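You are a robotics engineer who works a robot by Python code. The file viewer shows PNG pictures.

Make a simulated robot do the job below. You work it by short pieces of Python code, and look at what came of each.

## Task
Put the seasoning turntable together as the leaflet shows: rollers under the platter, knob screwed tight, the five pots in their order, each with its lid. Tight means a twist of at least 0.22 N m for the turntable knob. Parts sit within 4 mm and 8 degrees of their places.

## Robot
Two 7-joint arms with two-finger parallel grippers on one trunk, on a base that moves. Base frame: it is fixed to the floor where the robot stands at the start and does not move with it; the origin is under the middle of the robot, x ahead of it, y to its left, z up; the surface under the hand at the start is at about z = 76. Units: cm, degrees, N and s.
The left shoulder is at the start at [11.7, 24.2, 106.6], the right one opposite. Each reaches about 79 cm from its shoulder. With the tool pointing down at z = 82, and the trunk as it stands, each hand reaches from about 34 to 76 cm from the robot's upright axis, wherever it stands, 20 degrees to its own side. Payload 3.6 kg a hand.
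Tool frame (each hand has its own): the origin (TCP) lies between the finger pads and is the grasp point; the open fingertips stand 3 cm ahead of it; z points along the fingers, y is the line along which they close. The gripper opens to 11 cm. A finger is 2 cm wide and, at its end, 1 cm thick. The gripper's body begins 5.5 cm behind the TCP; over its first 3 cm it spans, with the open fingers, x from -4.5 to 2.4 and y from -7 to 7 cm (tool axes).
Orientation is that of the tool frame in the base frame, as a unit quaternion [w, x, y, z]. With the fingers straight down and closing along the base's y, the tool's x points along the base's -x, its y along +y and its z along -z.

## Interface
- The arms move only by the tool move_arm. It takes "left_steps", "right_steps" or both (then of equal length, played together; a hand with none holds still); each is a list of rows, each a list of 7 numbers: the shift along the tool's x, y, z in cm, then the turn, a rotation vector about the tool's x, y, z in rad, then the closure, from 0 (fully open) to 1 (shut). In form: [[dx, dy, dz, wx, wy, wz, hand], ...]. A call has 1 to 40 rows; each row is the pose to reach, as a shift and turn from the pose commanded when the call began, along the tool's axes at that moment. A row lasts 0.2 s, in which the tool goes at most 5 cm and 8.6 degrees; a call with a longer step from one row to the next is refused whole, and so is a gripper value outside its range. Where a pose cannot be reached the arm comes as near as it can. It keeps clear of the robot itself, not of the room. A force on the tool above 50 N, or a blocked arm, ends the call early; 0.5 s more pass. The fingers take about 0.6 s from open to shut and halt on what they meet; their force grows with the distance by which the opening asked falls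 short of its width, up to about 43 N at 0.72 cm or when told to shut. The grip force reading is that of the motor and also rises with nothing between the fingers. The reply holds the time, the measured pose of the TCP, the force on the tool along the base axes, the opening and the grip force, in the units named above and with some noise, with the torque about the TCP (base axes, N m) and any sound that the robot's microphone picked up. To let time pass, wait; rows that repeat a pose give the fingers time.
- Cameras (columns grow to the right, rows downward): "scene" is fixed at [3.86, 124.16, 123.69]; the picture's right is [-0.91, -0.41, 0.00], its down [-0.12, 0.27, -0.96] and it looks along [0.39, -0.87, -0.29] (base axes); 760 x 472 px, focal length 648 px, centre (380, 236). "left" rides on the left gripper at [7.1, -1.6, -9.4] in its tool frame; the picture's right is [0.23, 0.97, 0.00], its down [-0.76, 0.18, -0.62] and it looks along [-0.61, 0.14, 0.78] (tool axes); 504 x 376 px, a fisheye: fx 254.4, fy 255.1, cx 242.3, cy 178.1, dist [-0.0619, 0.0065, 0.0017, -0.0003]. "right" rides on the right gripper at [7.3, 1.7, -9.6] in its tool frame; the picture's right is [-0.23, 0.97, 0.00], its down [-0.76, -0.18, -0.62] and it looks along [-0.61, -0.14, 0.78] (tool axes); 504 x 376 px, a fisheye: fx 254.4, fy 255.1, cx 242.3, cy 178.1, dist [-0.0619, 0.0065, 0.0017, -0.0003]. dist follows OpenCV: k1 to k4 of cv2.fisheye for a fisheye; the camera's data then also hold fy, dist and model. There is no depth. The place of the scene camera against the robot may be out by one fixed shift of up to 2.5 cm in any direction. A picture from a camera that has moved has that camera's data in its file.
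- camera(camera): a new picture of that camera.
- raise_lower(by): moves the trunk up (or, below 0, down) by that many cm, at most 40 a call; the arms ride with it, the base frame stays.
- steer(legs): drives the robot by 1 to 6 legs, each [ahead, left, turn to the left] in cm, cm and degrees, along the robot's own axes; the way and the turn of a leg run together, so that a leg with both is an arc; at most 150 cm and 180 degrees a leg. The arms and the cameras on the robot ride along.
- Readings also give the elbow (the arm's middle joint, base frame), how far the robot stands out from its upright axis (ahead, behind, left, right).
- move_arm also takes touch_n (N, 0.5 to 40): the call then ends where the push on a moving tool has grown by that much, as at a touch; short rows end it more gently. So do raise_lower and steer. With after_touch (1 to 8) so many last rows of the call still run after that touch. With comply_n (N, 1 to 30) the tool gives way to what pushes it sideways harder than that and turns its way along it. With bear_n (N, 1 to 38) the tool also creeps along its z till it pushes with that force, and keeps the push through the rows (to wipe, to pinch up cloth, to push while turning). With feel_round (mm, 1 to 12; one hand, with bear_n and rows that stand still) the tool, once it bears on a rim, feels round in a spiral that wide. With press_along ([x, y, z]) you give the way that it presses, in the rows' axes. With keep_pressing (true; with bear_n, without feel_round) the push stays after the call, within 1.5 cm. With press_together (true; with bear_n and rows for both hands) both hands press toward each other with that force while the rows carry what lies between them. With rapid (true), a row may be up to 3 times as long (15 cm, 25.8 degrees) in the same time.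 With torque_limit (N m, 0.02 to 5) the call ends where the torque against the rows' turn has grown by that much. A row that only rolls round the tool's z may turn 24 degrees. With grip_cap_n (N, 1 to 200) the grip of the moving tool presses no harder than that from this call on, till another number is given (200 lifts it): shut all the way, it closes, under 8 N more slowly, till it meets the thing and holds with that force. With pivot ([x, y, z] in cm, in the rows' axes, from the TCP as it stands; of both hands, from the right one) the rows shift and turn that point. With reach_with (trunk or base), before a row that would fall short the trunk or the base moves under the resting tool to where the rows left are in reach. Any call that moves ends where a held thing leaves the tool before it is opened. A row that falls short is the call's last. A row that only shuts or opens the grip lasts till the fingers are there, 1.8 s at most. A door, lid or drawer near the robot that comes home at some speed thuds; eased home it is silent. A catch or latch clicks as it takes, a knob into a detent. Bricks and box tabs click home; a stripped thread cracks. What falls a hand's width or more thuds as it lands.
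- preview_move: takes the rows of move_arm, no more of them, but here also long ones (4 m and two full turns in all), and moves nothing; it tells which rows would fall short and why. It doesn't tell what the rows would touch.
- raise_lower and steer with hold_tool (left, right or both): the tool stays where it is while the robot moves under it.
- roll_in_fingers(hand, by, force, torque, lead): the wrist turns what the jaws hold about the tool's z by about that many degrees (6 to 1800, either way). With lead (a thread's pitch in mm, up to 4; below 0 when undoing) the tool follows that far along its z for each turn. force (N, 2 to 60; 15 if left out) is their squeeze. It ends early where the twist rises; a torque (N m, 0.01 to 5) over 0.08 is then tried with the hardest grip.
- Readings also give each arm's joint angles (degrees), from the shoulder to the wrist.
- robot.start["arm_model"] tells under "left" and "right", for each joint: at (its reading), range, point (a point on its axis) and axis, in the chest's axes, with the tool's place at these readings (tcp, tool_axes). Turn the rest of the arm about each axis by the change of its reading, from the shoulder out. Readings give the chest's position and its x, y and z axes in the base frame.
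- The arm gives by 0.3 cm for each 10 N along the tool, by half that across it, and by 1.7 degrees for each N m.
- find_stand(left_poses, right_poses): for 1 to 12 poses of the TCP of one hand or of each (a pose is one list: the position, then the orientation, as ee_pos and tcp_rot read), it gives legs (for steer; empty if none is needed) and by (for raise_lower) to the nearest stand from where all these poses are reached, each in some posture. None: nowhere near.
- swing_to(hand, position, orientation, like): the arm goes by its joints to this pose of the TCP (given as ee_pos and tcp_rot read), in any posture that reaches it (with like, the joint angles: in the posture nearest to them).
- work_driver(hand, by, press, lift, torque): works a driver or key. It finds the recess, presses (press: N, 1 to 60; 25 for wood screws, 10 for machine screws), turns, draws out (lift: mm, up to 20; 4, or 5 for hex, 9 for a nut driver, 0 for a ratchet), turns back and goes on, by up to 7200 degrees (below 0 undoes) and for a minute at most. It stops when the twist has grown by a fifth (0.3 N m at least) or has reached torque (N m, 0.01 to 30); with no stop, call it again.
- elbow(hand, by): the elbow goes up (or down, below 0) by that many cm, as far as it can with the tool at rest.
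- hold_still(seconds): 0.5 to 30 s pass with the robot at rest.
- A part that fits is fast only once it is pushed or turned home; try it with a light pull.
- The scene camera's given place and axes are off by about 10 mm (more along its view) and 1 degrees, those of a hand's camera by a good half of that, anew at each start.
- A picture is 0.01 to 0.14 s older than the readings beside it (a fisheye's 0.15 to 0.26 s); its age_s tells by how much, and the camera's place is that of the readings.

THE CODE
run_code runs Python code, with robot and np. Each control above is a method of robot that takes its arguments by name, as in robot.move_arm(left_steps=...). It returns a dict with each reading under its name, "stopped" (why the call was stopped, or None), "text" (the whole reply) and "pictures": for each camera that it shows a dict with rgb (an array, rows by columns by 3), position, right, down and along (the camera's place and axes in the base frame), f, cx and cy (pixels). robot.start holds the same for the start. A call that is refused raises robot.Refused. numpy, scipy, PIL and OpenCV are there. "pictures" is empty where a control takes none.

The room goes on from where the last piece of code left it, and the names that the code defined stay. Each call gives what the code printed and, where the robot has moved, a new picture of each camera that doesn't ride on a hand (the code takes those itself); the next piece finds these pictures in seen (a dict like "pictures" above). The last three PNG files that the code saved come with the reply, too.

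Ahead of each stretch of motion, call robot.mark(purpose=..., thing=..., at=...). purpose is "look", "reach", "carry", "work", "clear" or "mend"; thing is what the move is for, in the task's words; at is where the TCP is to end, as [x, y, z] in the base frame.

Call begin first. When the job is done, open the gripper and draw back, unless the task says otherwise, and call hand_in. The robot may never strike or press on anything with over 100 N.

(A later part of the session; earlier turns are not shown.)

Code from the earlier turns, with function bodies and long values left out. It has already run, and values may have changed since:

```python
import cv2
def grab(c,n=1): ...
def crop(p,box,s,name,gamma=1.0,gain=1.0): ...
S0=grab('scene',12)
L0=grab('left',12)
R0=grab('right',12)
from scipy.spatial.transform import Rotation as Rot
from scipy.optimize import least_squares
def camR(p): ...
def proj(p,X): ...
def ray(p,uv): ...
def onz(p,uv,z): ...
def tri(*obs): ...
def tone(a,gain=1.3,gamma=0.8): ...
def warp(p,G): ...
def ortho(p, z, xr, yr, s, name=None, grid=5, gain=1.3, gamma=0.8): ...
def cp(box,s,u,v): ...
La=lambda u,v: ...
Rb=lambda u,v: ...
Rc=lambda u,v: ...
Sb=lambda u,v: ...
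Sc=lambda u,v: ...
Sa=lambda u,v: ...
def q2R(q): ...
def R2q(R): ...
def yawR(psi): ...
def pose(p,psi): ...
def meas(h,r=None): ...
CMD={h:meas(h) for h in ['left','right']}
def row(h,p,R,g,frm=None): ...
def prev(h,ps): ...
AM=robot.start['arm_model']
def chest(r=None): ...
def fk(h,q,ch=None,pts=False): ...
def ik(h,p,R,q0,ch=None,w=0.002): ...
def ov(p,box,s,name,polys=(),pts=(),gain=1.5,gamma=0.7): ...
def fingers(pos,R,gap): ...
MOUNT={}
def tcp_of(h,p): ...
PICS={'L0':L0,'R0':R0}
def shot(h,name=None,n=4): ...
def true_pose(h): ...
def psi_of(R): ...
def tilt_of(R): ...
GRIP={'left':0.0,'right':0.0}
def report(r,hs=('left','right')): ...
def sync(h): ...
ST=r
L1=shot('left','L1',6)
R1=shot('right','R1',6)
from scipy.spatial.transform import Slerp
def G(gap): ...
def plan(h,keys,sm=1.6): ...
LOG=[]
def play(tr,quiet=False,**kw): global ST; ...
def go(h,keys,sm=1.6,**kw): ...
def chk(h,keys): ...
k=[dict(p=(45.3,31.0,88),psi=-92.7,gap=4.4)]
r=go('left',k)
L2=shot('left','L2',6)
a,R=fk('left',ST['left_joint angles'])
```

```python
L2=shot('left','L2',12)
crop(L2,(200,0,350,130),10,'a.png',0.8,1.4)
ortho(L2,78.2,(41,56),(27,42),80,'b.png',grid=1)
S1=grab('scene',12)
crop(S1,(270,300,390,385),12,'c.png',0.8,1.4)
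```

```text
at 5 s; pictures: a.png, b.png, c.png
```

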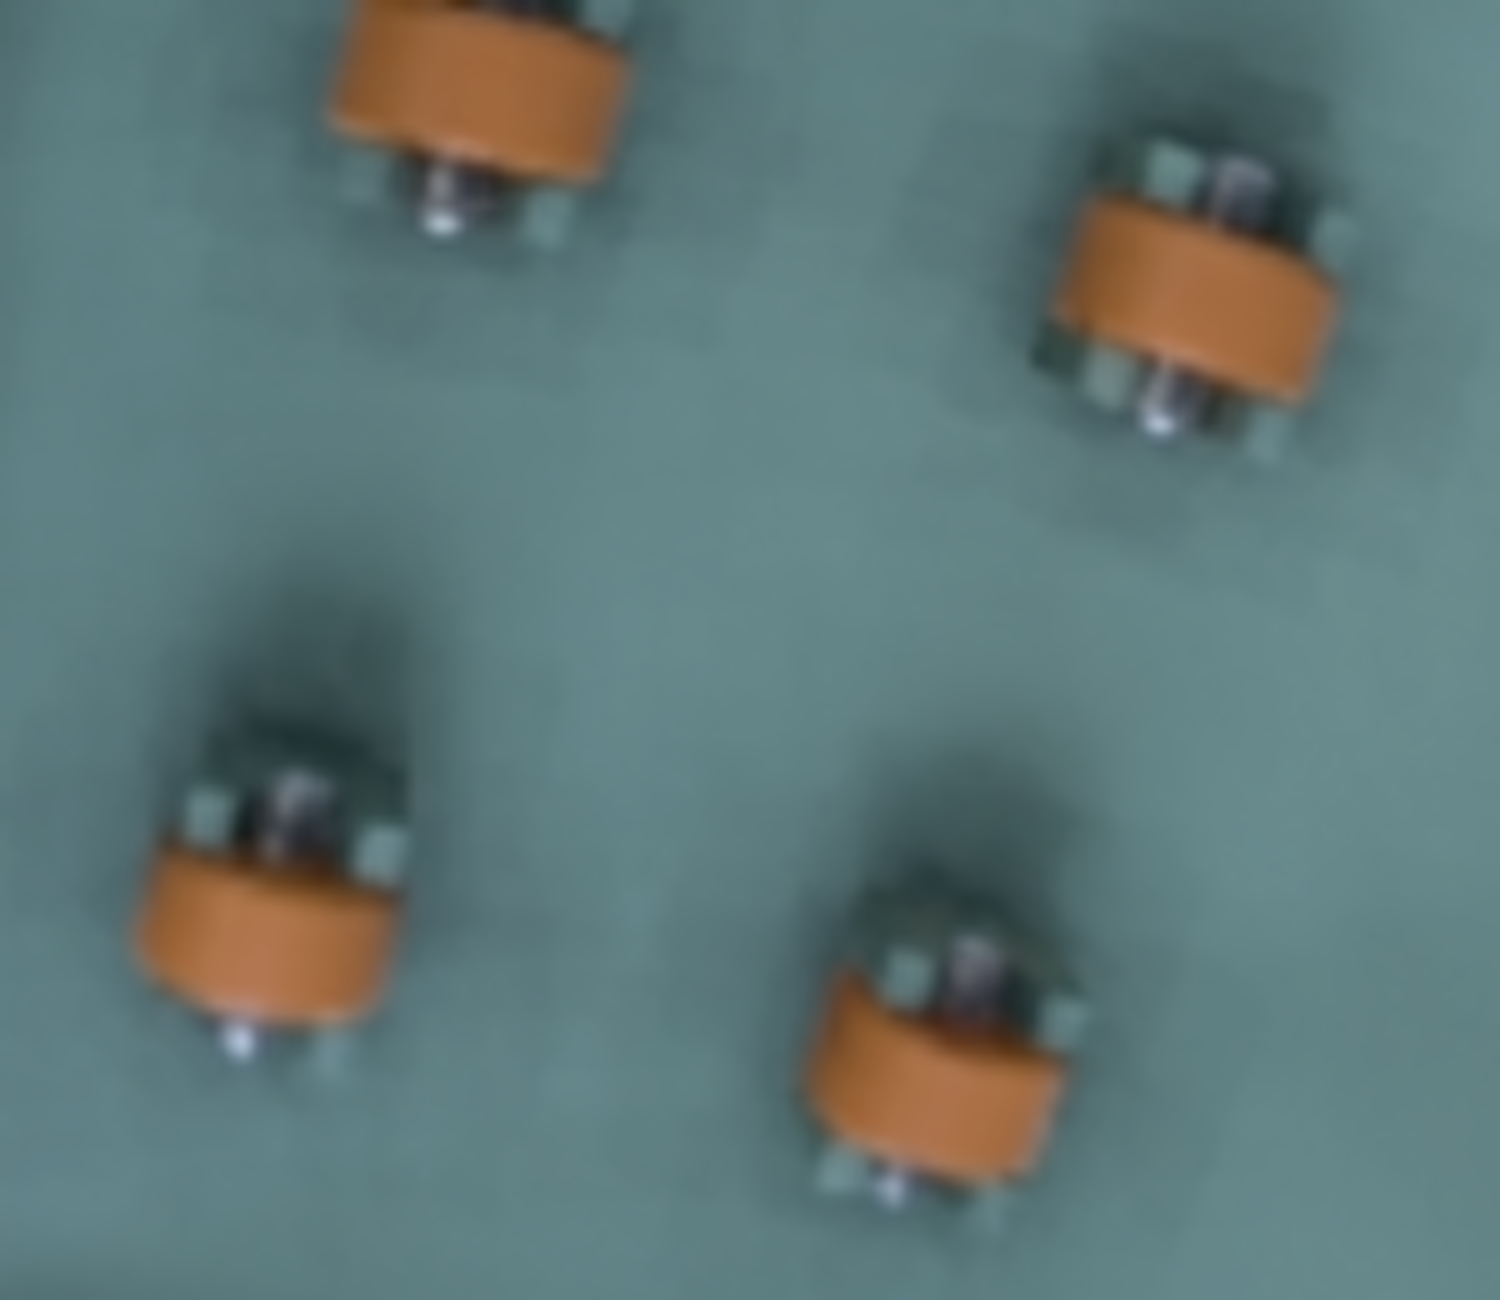

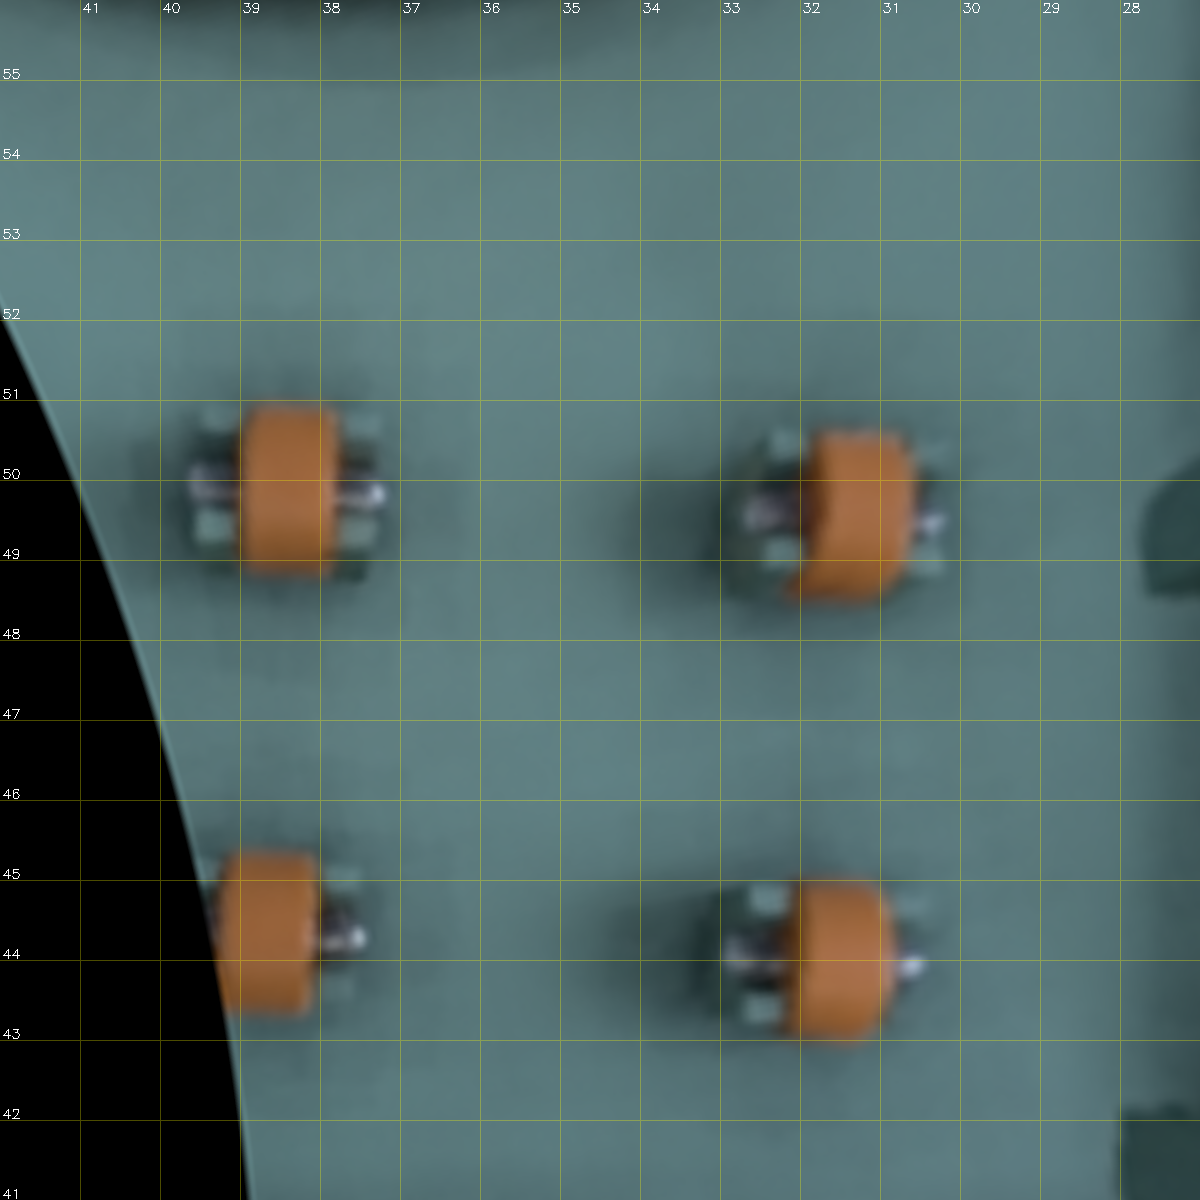

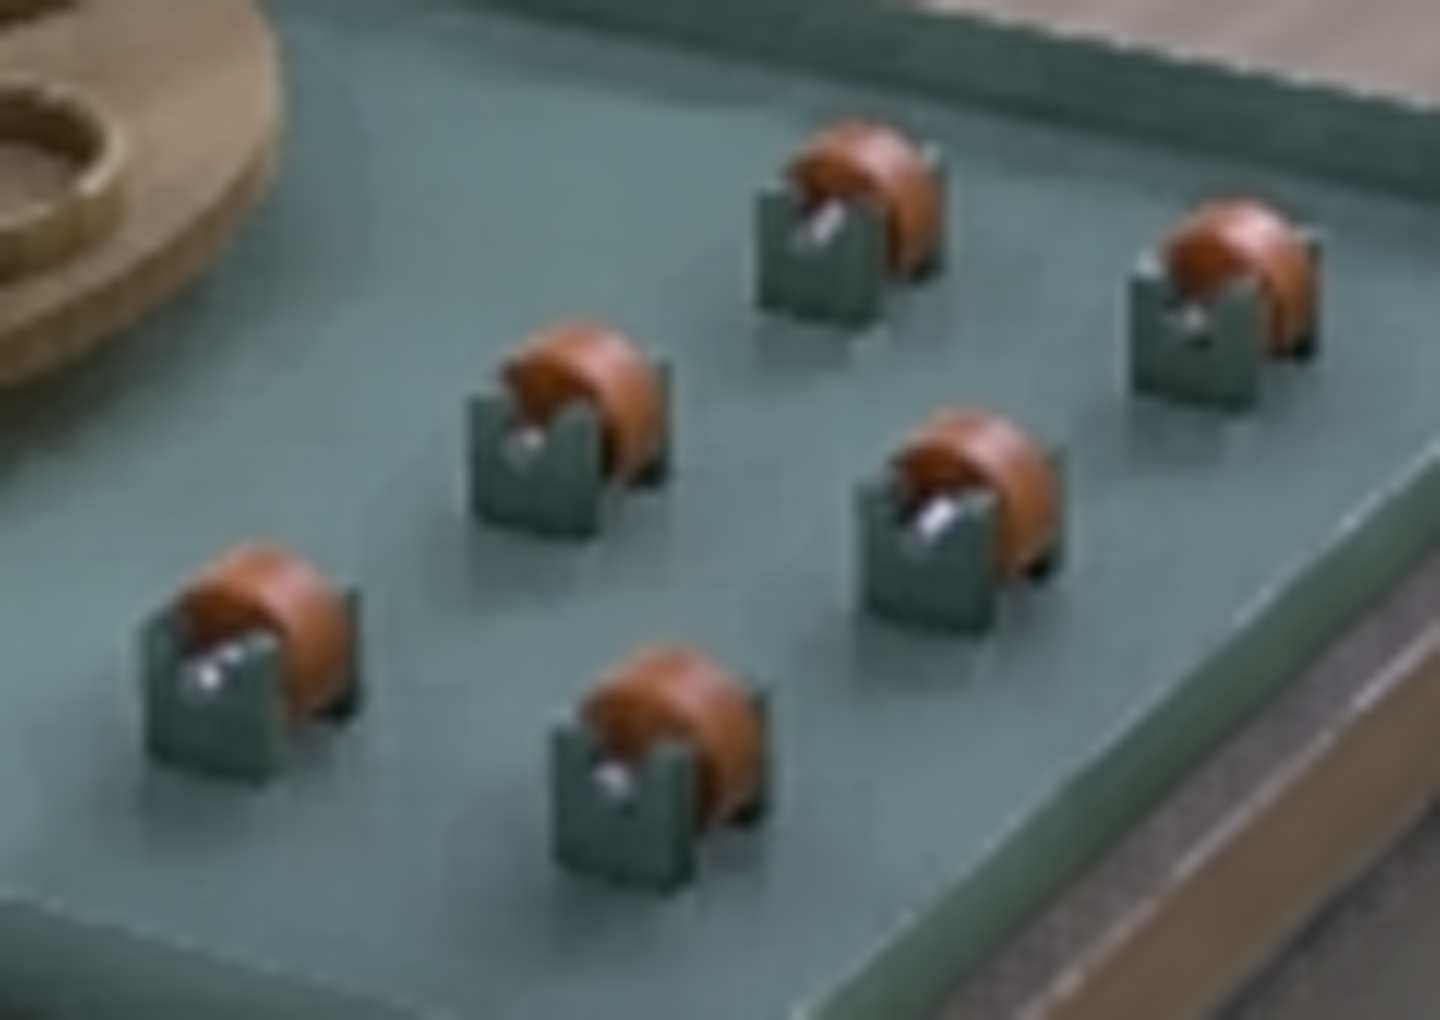

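```python
import pickle
PICS['S0']=S0; S0['h']='scene'
def blobs(p,fn,minA=6):
    a=np.asarray(p['rgb'],np.float32); m=fn(a).astype(np.uint8)
    n,lab,st,cen=cv2.connectedComponentsWithStats(m)
    return [(cen[i].round(2).tolist(),int(st[i,4])) for i in range(1,n) if st[i,4]>=minA]
org=lambda a:(a[...,0]>1.25*a[...,1])&(a[...,1]>1.25*a[...,2])&(a[...,0]>60)
for k in ['L0','L1','L2','R0','R1']: print(k,blobs(PICS[k],org))
crop(L1,(0,0,504,290),3,'a.png',0.8,1.3)
crop(R1,(0,0,504,290),3,'b.png',0.8,1.3)
crop(L2,(340,0,504,376),4,'c.png',0.8,1.3)
```

```text
L0 [([334.75, 75.11], 75), ([368.22, 90.69], 65), ([321.79, 104.11], 80), ([395.87, 105.27], 45), ([355.0, 117.17], 65), ([383.06, 129.36], 47)]
L1 [([348.01, 86.04], 99), ([383.65, 103.2], 74), ([332.87, 118.38], 100), ([411.96, 118.85], 48), ([368.72, 132.58], 64), ([396.74, 145.12], 58)]
L2 [([247.36, 8.36], 382), ([319.49, 29.54], 344), ([225.76, 93.54], 298), ([292.4, 109.06], 287)]
R0 [([411.89, 14.83], 84), ([442.88, 15.0], 8), ([453.44, 22.24], 63), ([69.5, 26.5], 8), ([50.38, 54.85], 1665), ([480.81, 63.81], 32), ([170.08, 82.77], 179), ([13.07, 114.6], 161), ([478.46, 87.31], 26), ([492.18, 89.12], 17), ([2.11, 116.67], 18), ([476.66, 145.82], 1802), ([229.98, 173.72], 538), ([24.18, 156.39], 44), ([48.72, 160.79], 151), ([413.36, 163.57], 190), ([427.64, 161.86], 22), ([336.3, 175.84], 453), ([423.83, 170.0], 6), ([37.6, 176.54], 50), ([52.5, 193.68], 117), ([444.5, 201.0], 26), ([44.12, 206.12], 8), ([100.29, 208.25], 28), ([92.07, 208.6], 15), ([364.26, 214.87], 47), ([95.47, 215.47], 17), ([431.95, 222.55], 42), ([315.89, 225.42], 19), ([82.11, 234.44], 9)]
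R1 [([420.39, 16.75], 106), ([449.6, 16.9], 10), ([452.78, 20.67], 9), ([52.0, 31.12], 8), ([59.83, 34.17], 6), ([31.94, 63.41], 1834), ([159.23, 94.68], 229), ([494.42, 97.45], 33), ([2.23, 132.38], 26), ([486.63, 160.15], 1530), ([12.33, 151.87], 45), ([14.38, 169.25], 32), ([37.32, 174.47], 151), ([228.54, 194.31], 602), ([426.15, 181.09], 199), ([440.88, 178.23], 26), ([345.42, 196.38], 572), ([26.94, 188.56], 32), ([437.12, 187.25], 8), ([34.25, 190.5], 8), ([42.98, 208.08], 120), ([456.63, 220.22], 27), ([35.0, 220.71], 7), ([432.56, 222.83], 18), ([90.47, 227.47], 32), ([82.12, 227.18], 17), ([85.44, 234.62], 16), ([72.89, 253.67], 9)]
at 5 s; pictures: a.png, b.png, c.png
```

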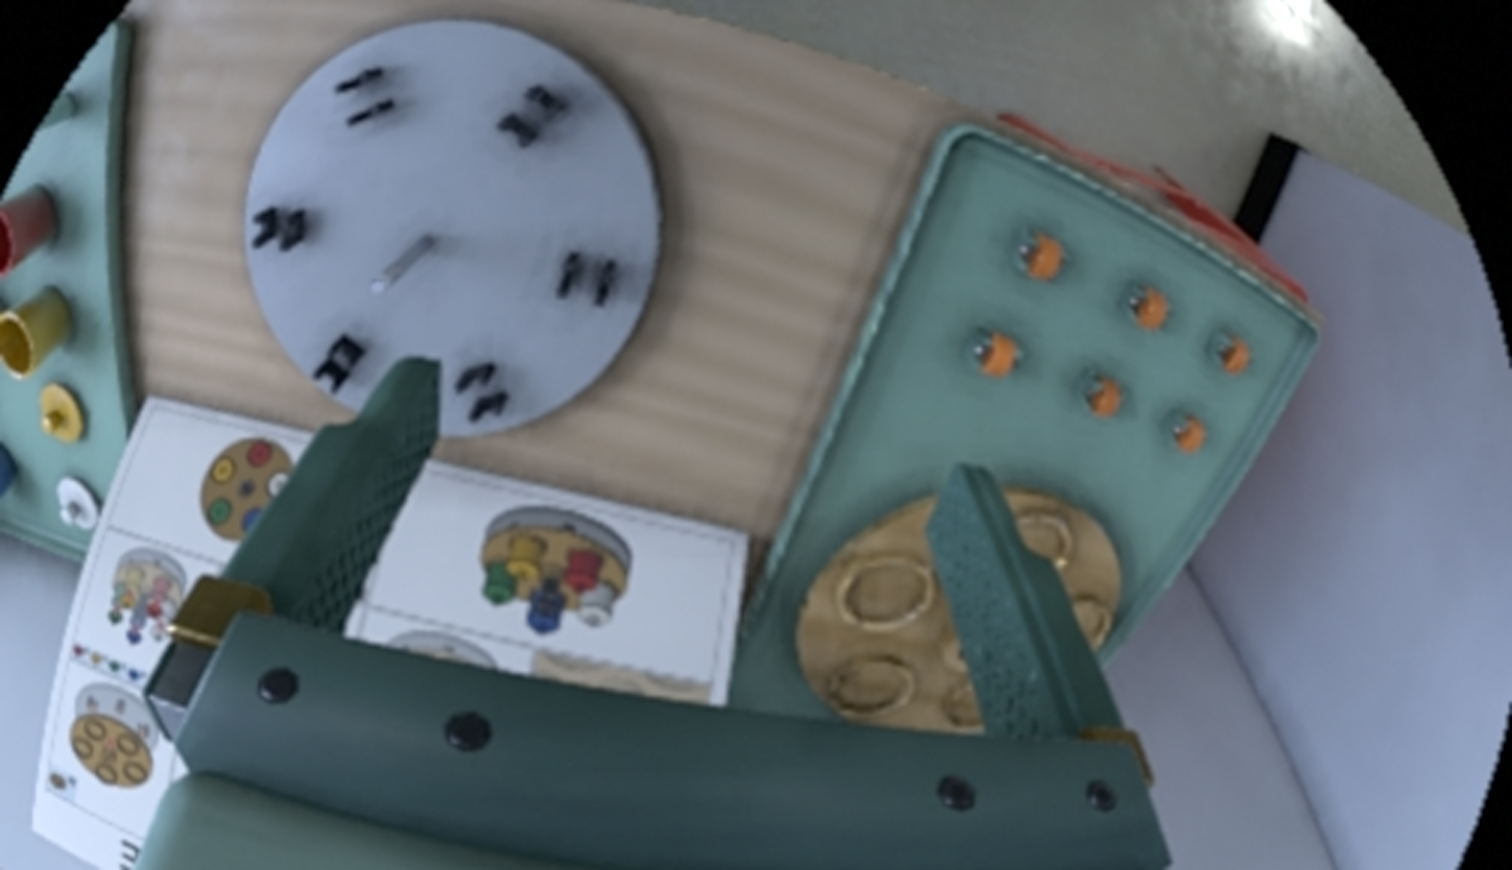

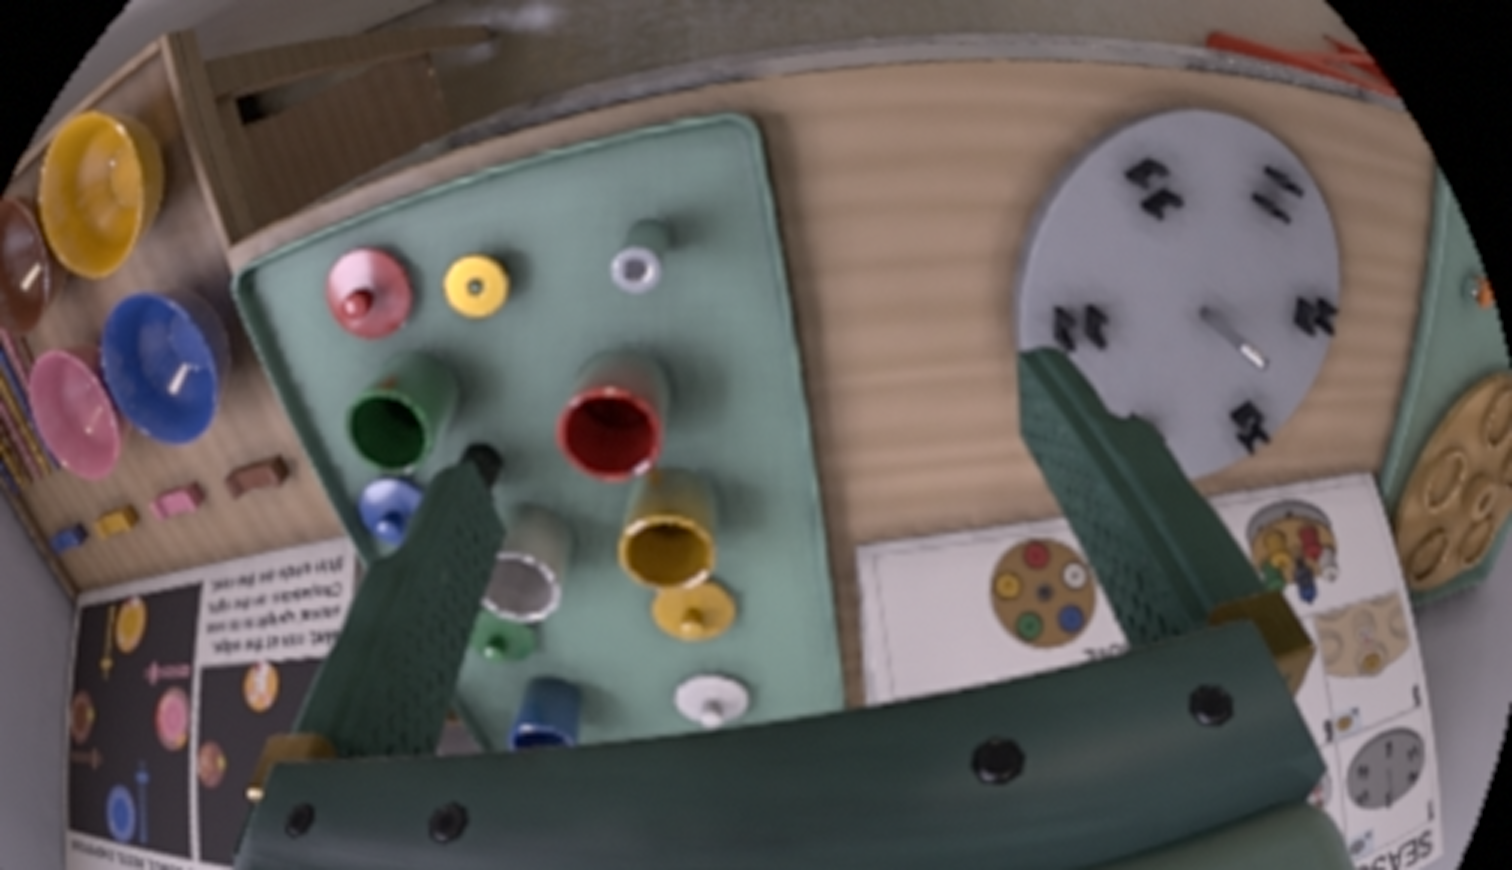

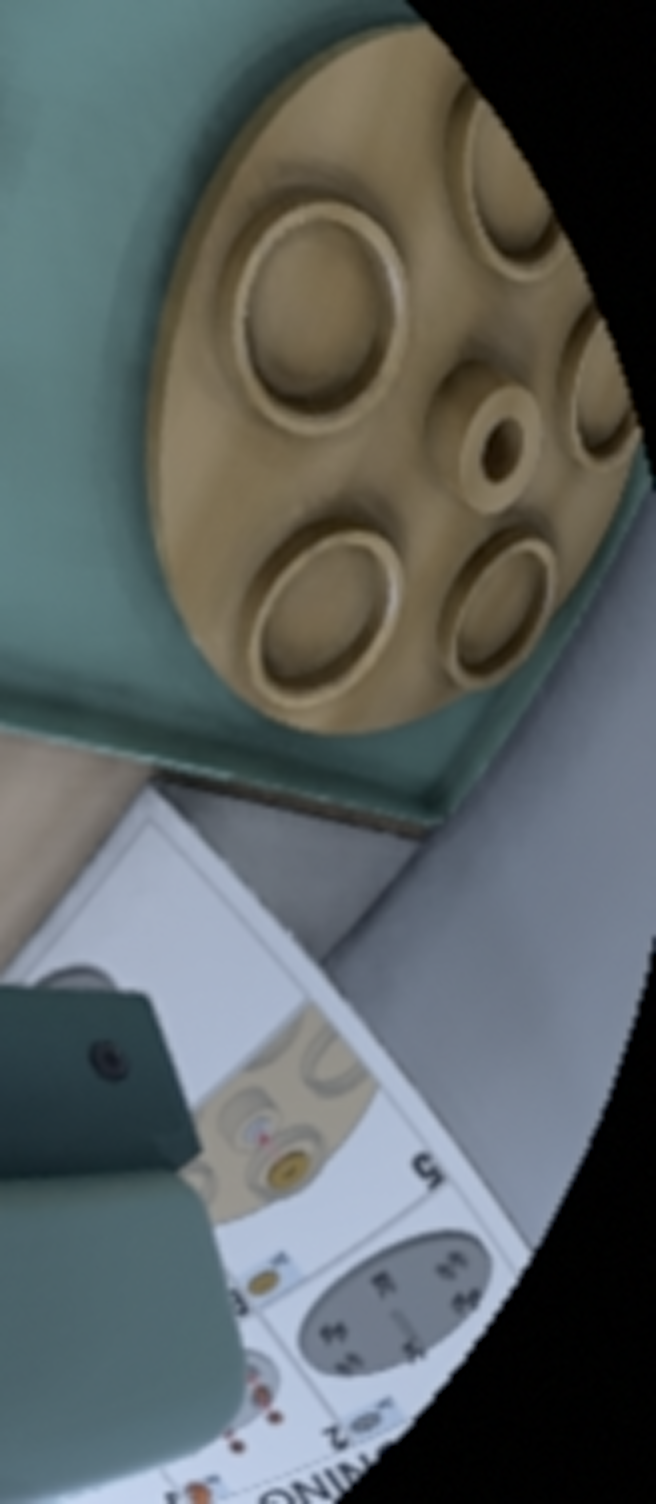

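```python
OBS=[]  # (pic, point, uv, sigma)
def add(pic,box,s,d,sg=0.5):
    for k,uv in d.items(): OBS.append((pic,k,np.array(cp(box,s,*uv)),sg))
add('L0',(0,0),6,dict(BR=(388,713),BL=(1488,955),postb=(932,424),fr=(601,812),fy=(531,843),fg=(524,912),fc=(575,872),slv=(152,206),redp=(103,422),yelp=(135,614)))
add('L0',(40,100),4,dict(w5=(666,485)))
add('L0',(0,0),2,dict(TR=(44,504)),1)
add('L1',(0,0),3,dict(BR=(148,398),BL=(747,534),postb=(432,242),fr=(259,454),fy=(223,470),fg=(219,511),fc=(248,489),TR=(34,829)))
add('R0',(270,10),5,dict(BR=(58,768),BL=(868,668),TL=(1005,1275),fr=(331,778),fy=(288,823),fg=(321,883),fb=(385,874),fw=(391,809),fc=(344,833),w5=(873,960),hub=(1063,720),postb=(575,408)))
add('R0',(80,10),6,dict(slv=(818,405),redp=(770,695),yelp=(868,912),wash=(538,441)))
add('R1',(0,0),3,dict(BR=(858,548),BL=(1372,474),fr=(1035,554),fy=(1007,586),fg=(1029,627),fb=(1071,620),fw=(1074,574),fc=(1044,593),w5=(1373,661),postb=(1205,314),slv=(635,269),wash=(476,287),redp=(610,433),yelp=(666,551)))
add('L2',(340,0),4,dict(BL=(149,783),w5=(289,1171),hub=(501,450)))
add('S0',(215,115),7,dict(TL=(52,250),TR=(852,78),BR=(1230,848),BL=(535,1222),w5=(443,731),fr=(1052,872),fy=(1062,808),fg=(1016,742),fb=(975,766),fw=(997,843),fc=(1021,804)))
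add('S0',(120,265),5,dict(hub=(527,173)))
add('S0',(340,175),7,dict(postb=(453,630),slv=(981,303),redp=(805,263),yelp=(600,244),wash=(1052,348)))
add('S0',(270,300),12,dict(rf0=(860,207),rn0=(1235,287),rf1=(577,410),rn1=(965,500),rf2=(255,635),rn2=(668,740)),0.8)
for k,d in {'L0':dict(rn0=(334.5,75.11),rn1=(367.9,90.69),rf0=(321.6,104.11),rn2=(395.5,105.27),rf1=(354.7,117.17),rf2=(382.7,129.36)),
            'L1':dict(rn0=(347.6,86.04),rn1=(383.2,103.2),rf0=(332.5,118.38),rn2=(411.5,118.85),rf1=(368.3,132.58),rf2=(396.3,145.12))}.items():
    for n,uv in d.items(): OBS.append((k,n,np.array(uv),0.7))
add('L2',(200,0),10,dict(rn1=(481,86),rf1=(1196,298),rn0=(268,928),rf0=(936,1080)),0.6)
CAL={h:np.zeros(6) for h in ['left','right','scene']}
def corr(p,c=None,d=None):
    c=CAL[p['h']] if c is None else c
    if d is not None: c=c+d
    R=camR(p); R=Rot.from_matrix(R.T).as_matrix()
    R2=R@Rot.from_rotvec(np.radians(c[3:])).as_matrix()
    q=dict(p); q['position']=p['position']+R@c[:3]; q['right'],q['down'],q['along']=R2.T; return q
def toolcam(h,c=None):
    t,Rm=MOUNT[h]; M=Rm.as_matrix()
    p=dict(L0 if h=='left' else R0); p['position']=t; p['right'],p['down'],p['along']=M.T; p['h']=h
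    return corr(p,c)
CIRC={}; EDG=[]; PTS={}; DP={}; TOBS=[]
def cpts(c,n=72,a=None):
    a=np.linspace(0,2*np.pi,n+1) if a is None else a
    return np.stack([c[0]+c[3]*np.cos(a),c[1]+c[3]*np.sin(a),np.full(len(a),c[2])],1)
def circ_res(q,c,uv):
    X=onz(q,uv,c[2]); a=np.arctan2(X[:,1]-c[1],X[:,0]-c[0])
    u0=proj(q,cpts(c,a=a)); u1=proj(q,cpts(c,a=a+1e-3)); t=u1-u0; t/=np.linalg.norm(t,axis=1,keepdims=True)
    return (uv-u0)[:,0]*t[:,1]-(uv-u0)[:,1]*t[:,0]
def bundle(sp=0.05,sa=0.05,extra=None,verbose=True):
    names=sorted({o[1] for o in OBS}); pics=sorted({o[0] for o in OBS}|{e[0] for e in EDG}); cn=sorted({e[1] for e in EDG})
    for n in names:
        if n not in PTS: PTS[n]=tri(*[(corr(PICS[o[0]]),o[2]) for o in OBS if o[1]==n])[0]
    hs=['left','right','scene']
    x0=np.concatenate([CAL[h] for h in hs]+[DP.get(k,np.zeros(6)) for k in pics]+[PTS[n] for n in names]+[CIRC[n] for n in cn])
    def un(x):
        i=18; cal={h:x[6*j:6*j+6] for j,h in enumerate(hs)}
        dp={k:x[i+6*j:i+6*j+6] for j,k in enumerate(pics)}; i+=6*len(pics)
        pt={k:x[i+3*j:i+3*j+3] for j,k in enumerate(names)}; i+=3*len(names)
        ci={k:x[i+4*j:i+4*j+4] for j,k in enumerate(cn)}
        return cal,dp,pt,ci
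    grp={k:[o for o in OBS if o[0]==k] for k in pics}
    def f(x,det=False):
        cal,dp,pt,ci=un(x); Q={k:corr(PICS[k],cal[PICS[k]['h']],dp[k]) for k in pics}; res=[]; D=[]
        for k in pics:
            if grp[k]:
                e=proj(Q[k],np.array([pt[o[1]] for o in grp[k]]))-np.array([o[2] for o in grp[k]])
                res.append((e/np.array([o[3] for o in grp[k]])[:,None]).ravel()); D+= [(k,o[1],ee.round(1).tolist()) for o,ee in zip(grp[k],e) if np.abs(ee).max()>1.0]
        for k,n,uv,sg in EDG:
            e=circ_res(Q[k],ci[n],uv); res.append(e/sg); D.append((k,n,'n',len(e),'mean %.2f rms %.2f'%(np.mean(e),np.std(e))))
        for h,X,uv,sg in TOBS:
            e=proj(toolcam(h,cal[h]),X)-uv; res.append(e/sg); D.append((h,X,e.round(1)))
        for h in hs:
            res.append(cal[h]/(np.array([.35,.35,.35,.5,.5,.5]) if h!='scene' else np.array([1.5,1.5,1.5,1,1,1])))
        for k in pics: res.append(dp[k]/np.array([sp]*3+[sa]*3)*(1 if PICS[k]['h']!='scene' else 10))
        if extra: res.append(np.atleast_1d(extra(cal,pt,ci)))
        if det: return D
        return np.concatenate(res)
    s=least_squares(f,x0,loss='soft_l1',f_scale=1.5)
    cal,dp,pt,ci=un(s.x); CAL.update(cal); DP.update(dp); PTS.update(pt); CIRC.update(ci)
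    sd=np.sqrt(np.diag(np.linalg.pinv(s.jac.T@s.jac)))
    if verbose:
        print('cost',s.cost,len(s.fun))
        for j,h in enumerate(hs): print(h,CAL[h],'sd',sd[6*j:6*j+6], 'tool pos',toolcam(h)['position'] if h!='scene' else '')
        for d in f(s.x,True): print(d)
        for k in pics: print(k,DP[k])
    return un(sd)
sd=bundle()
for k in PTS: print(k,PTS[k],sd[2][k])
```

```text
cost 38.144637281386 238
left [ 0.33 -0.3  -0.82  0.16  0.59  0.27] sd [0.15 0.26 0.31 0.25 0.27 0.27] tool pos [ 7.93 -1.48 -9.86]
right [ 0.04 -0.01  0.2   0.76 -0.5  -0.06] sd [0.28 0.28 0.31 0.37 0.31 0.27] tool pos [ 7.07  1.7  -9.4 ]
scene [ 1.34 -0.08  2.94 -0.22  0.32 -0.39] sd [0.63 0.7  0.76 0.26 0.3  0.29] tool pos 
('S0', 'BR', [-0.6, -1.2])
('S0', 'BL', [0.6, 1.7])
L0 [-0.04  0.01 -0.06 -0.   -0.05 -0.03]
L1 [ 0.04 -0.02  0.07  0.01  0.06  0.02]
L2 [ 0.01  0.01 -0.01 -0.01 -0.    0.01]
R0 [ 0.01 -0.02 -0.04  0.02  0.03 -0.  ]
R1 [-0.01  0.02  0.04 -0.01 -0.03  0.  ]
S0 [ 0. -0.  0. -0.  0. -0.]
BL [65.81 22.45 76.01] [0.16 0.13 0.45]
BR [ 63.25 -19.16  76.07] [0.28 0.29 0.44]
TL [ 80.95  21.24 101.72] [0.27 0.26 0.41]
TR [ 78.06 -19.85 101.72] [0.49 0.48 0.41]
fb [67.16 -7.18 81.46] [0.24 0.23 0.41]
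fc [66.1  -8.48 79.88] [0.23 0.23 0.41]
fg [66.9  -9.91 81.53] [0.24 0.23 0.41]
fr [64.94 -8.44 77.76] [0.23 0.23 0.42]
fw [65.86 -6.25 79.17] [0.23 0.22 0.41]
fy [ 65.6  -10.67  79.23] [0.24 0.24 0.41]
hub [69.03 38.44 79.77] [0.22 0.16 0.45]
postb [50.72  2.59 77.2 ] [0.15 0.16 0.4 ]
redp [ 50.11 -29.52  80.74] [0.28 0.34 0.44]
rf0 [50.31 31.88 77.51] [0.1  0.1  0.44]
rf1 [50.62 39.3  77.56] [0.13 0.12 0.46]
rf2 [51.02 46.76 77.63] [0.17 0.19 0.48]
rn0 [44.41 32.15 77.59] [0.1  0.1  0.44]
rn1 [44.76 39.58 77.6 ] [0.12 0.12 0.46]
rn2 [45.07 47.08 77.69] [0.17 0.19 0.48]
slv [ 42.62 -26.03  81.07] [0.26 0.31 0.43]
w5 [72.32 16.16 87.9 ] [0.19 0.16 0.41]
wash [ 42.25 -34.52  77.31] [0.31 0.39 0.48]
yelp [ 57.59 -28.9   80.57] [0.3  0.34 0.44]
at 5 s; pictures: none, as the robot has not moved
```

```python
def tool_ov(p,box,s,name,polys=(),pts=(),**k):
    q=toolcam(p['h']); q['rgb']=p['rgb']; return ov(q,box,s,name,polys,pts,**k)
I=Rot.identity()
tool_ov(L2,(140,110,330,250),8,'a.png',fingers(np.zeros(3),I,4.38),gain=2)
tool_ov(L1,(70,110,400,280),4,'b.png',fingers(np.zeros(3),I,10.99),gain=2)
tool_ov(R1,(90,105,430,290),4,'c.png',fingers(np.zeros(3),I,11),gain=2)
def darkcen(p,uv,r=13):
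    a=np.asarray(p['rgb'],np.float32).mean(2); x,y=int(uv[0]),int(uv[1])
    return a[y-r:y+r+1,x-r:x+r+1]
```

```text
at 5 s; pictures: a.png, b.png, c.png
```

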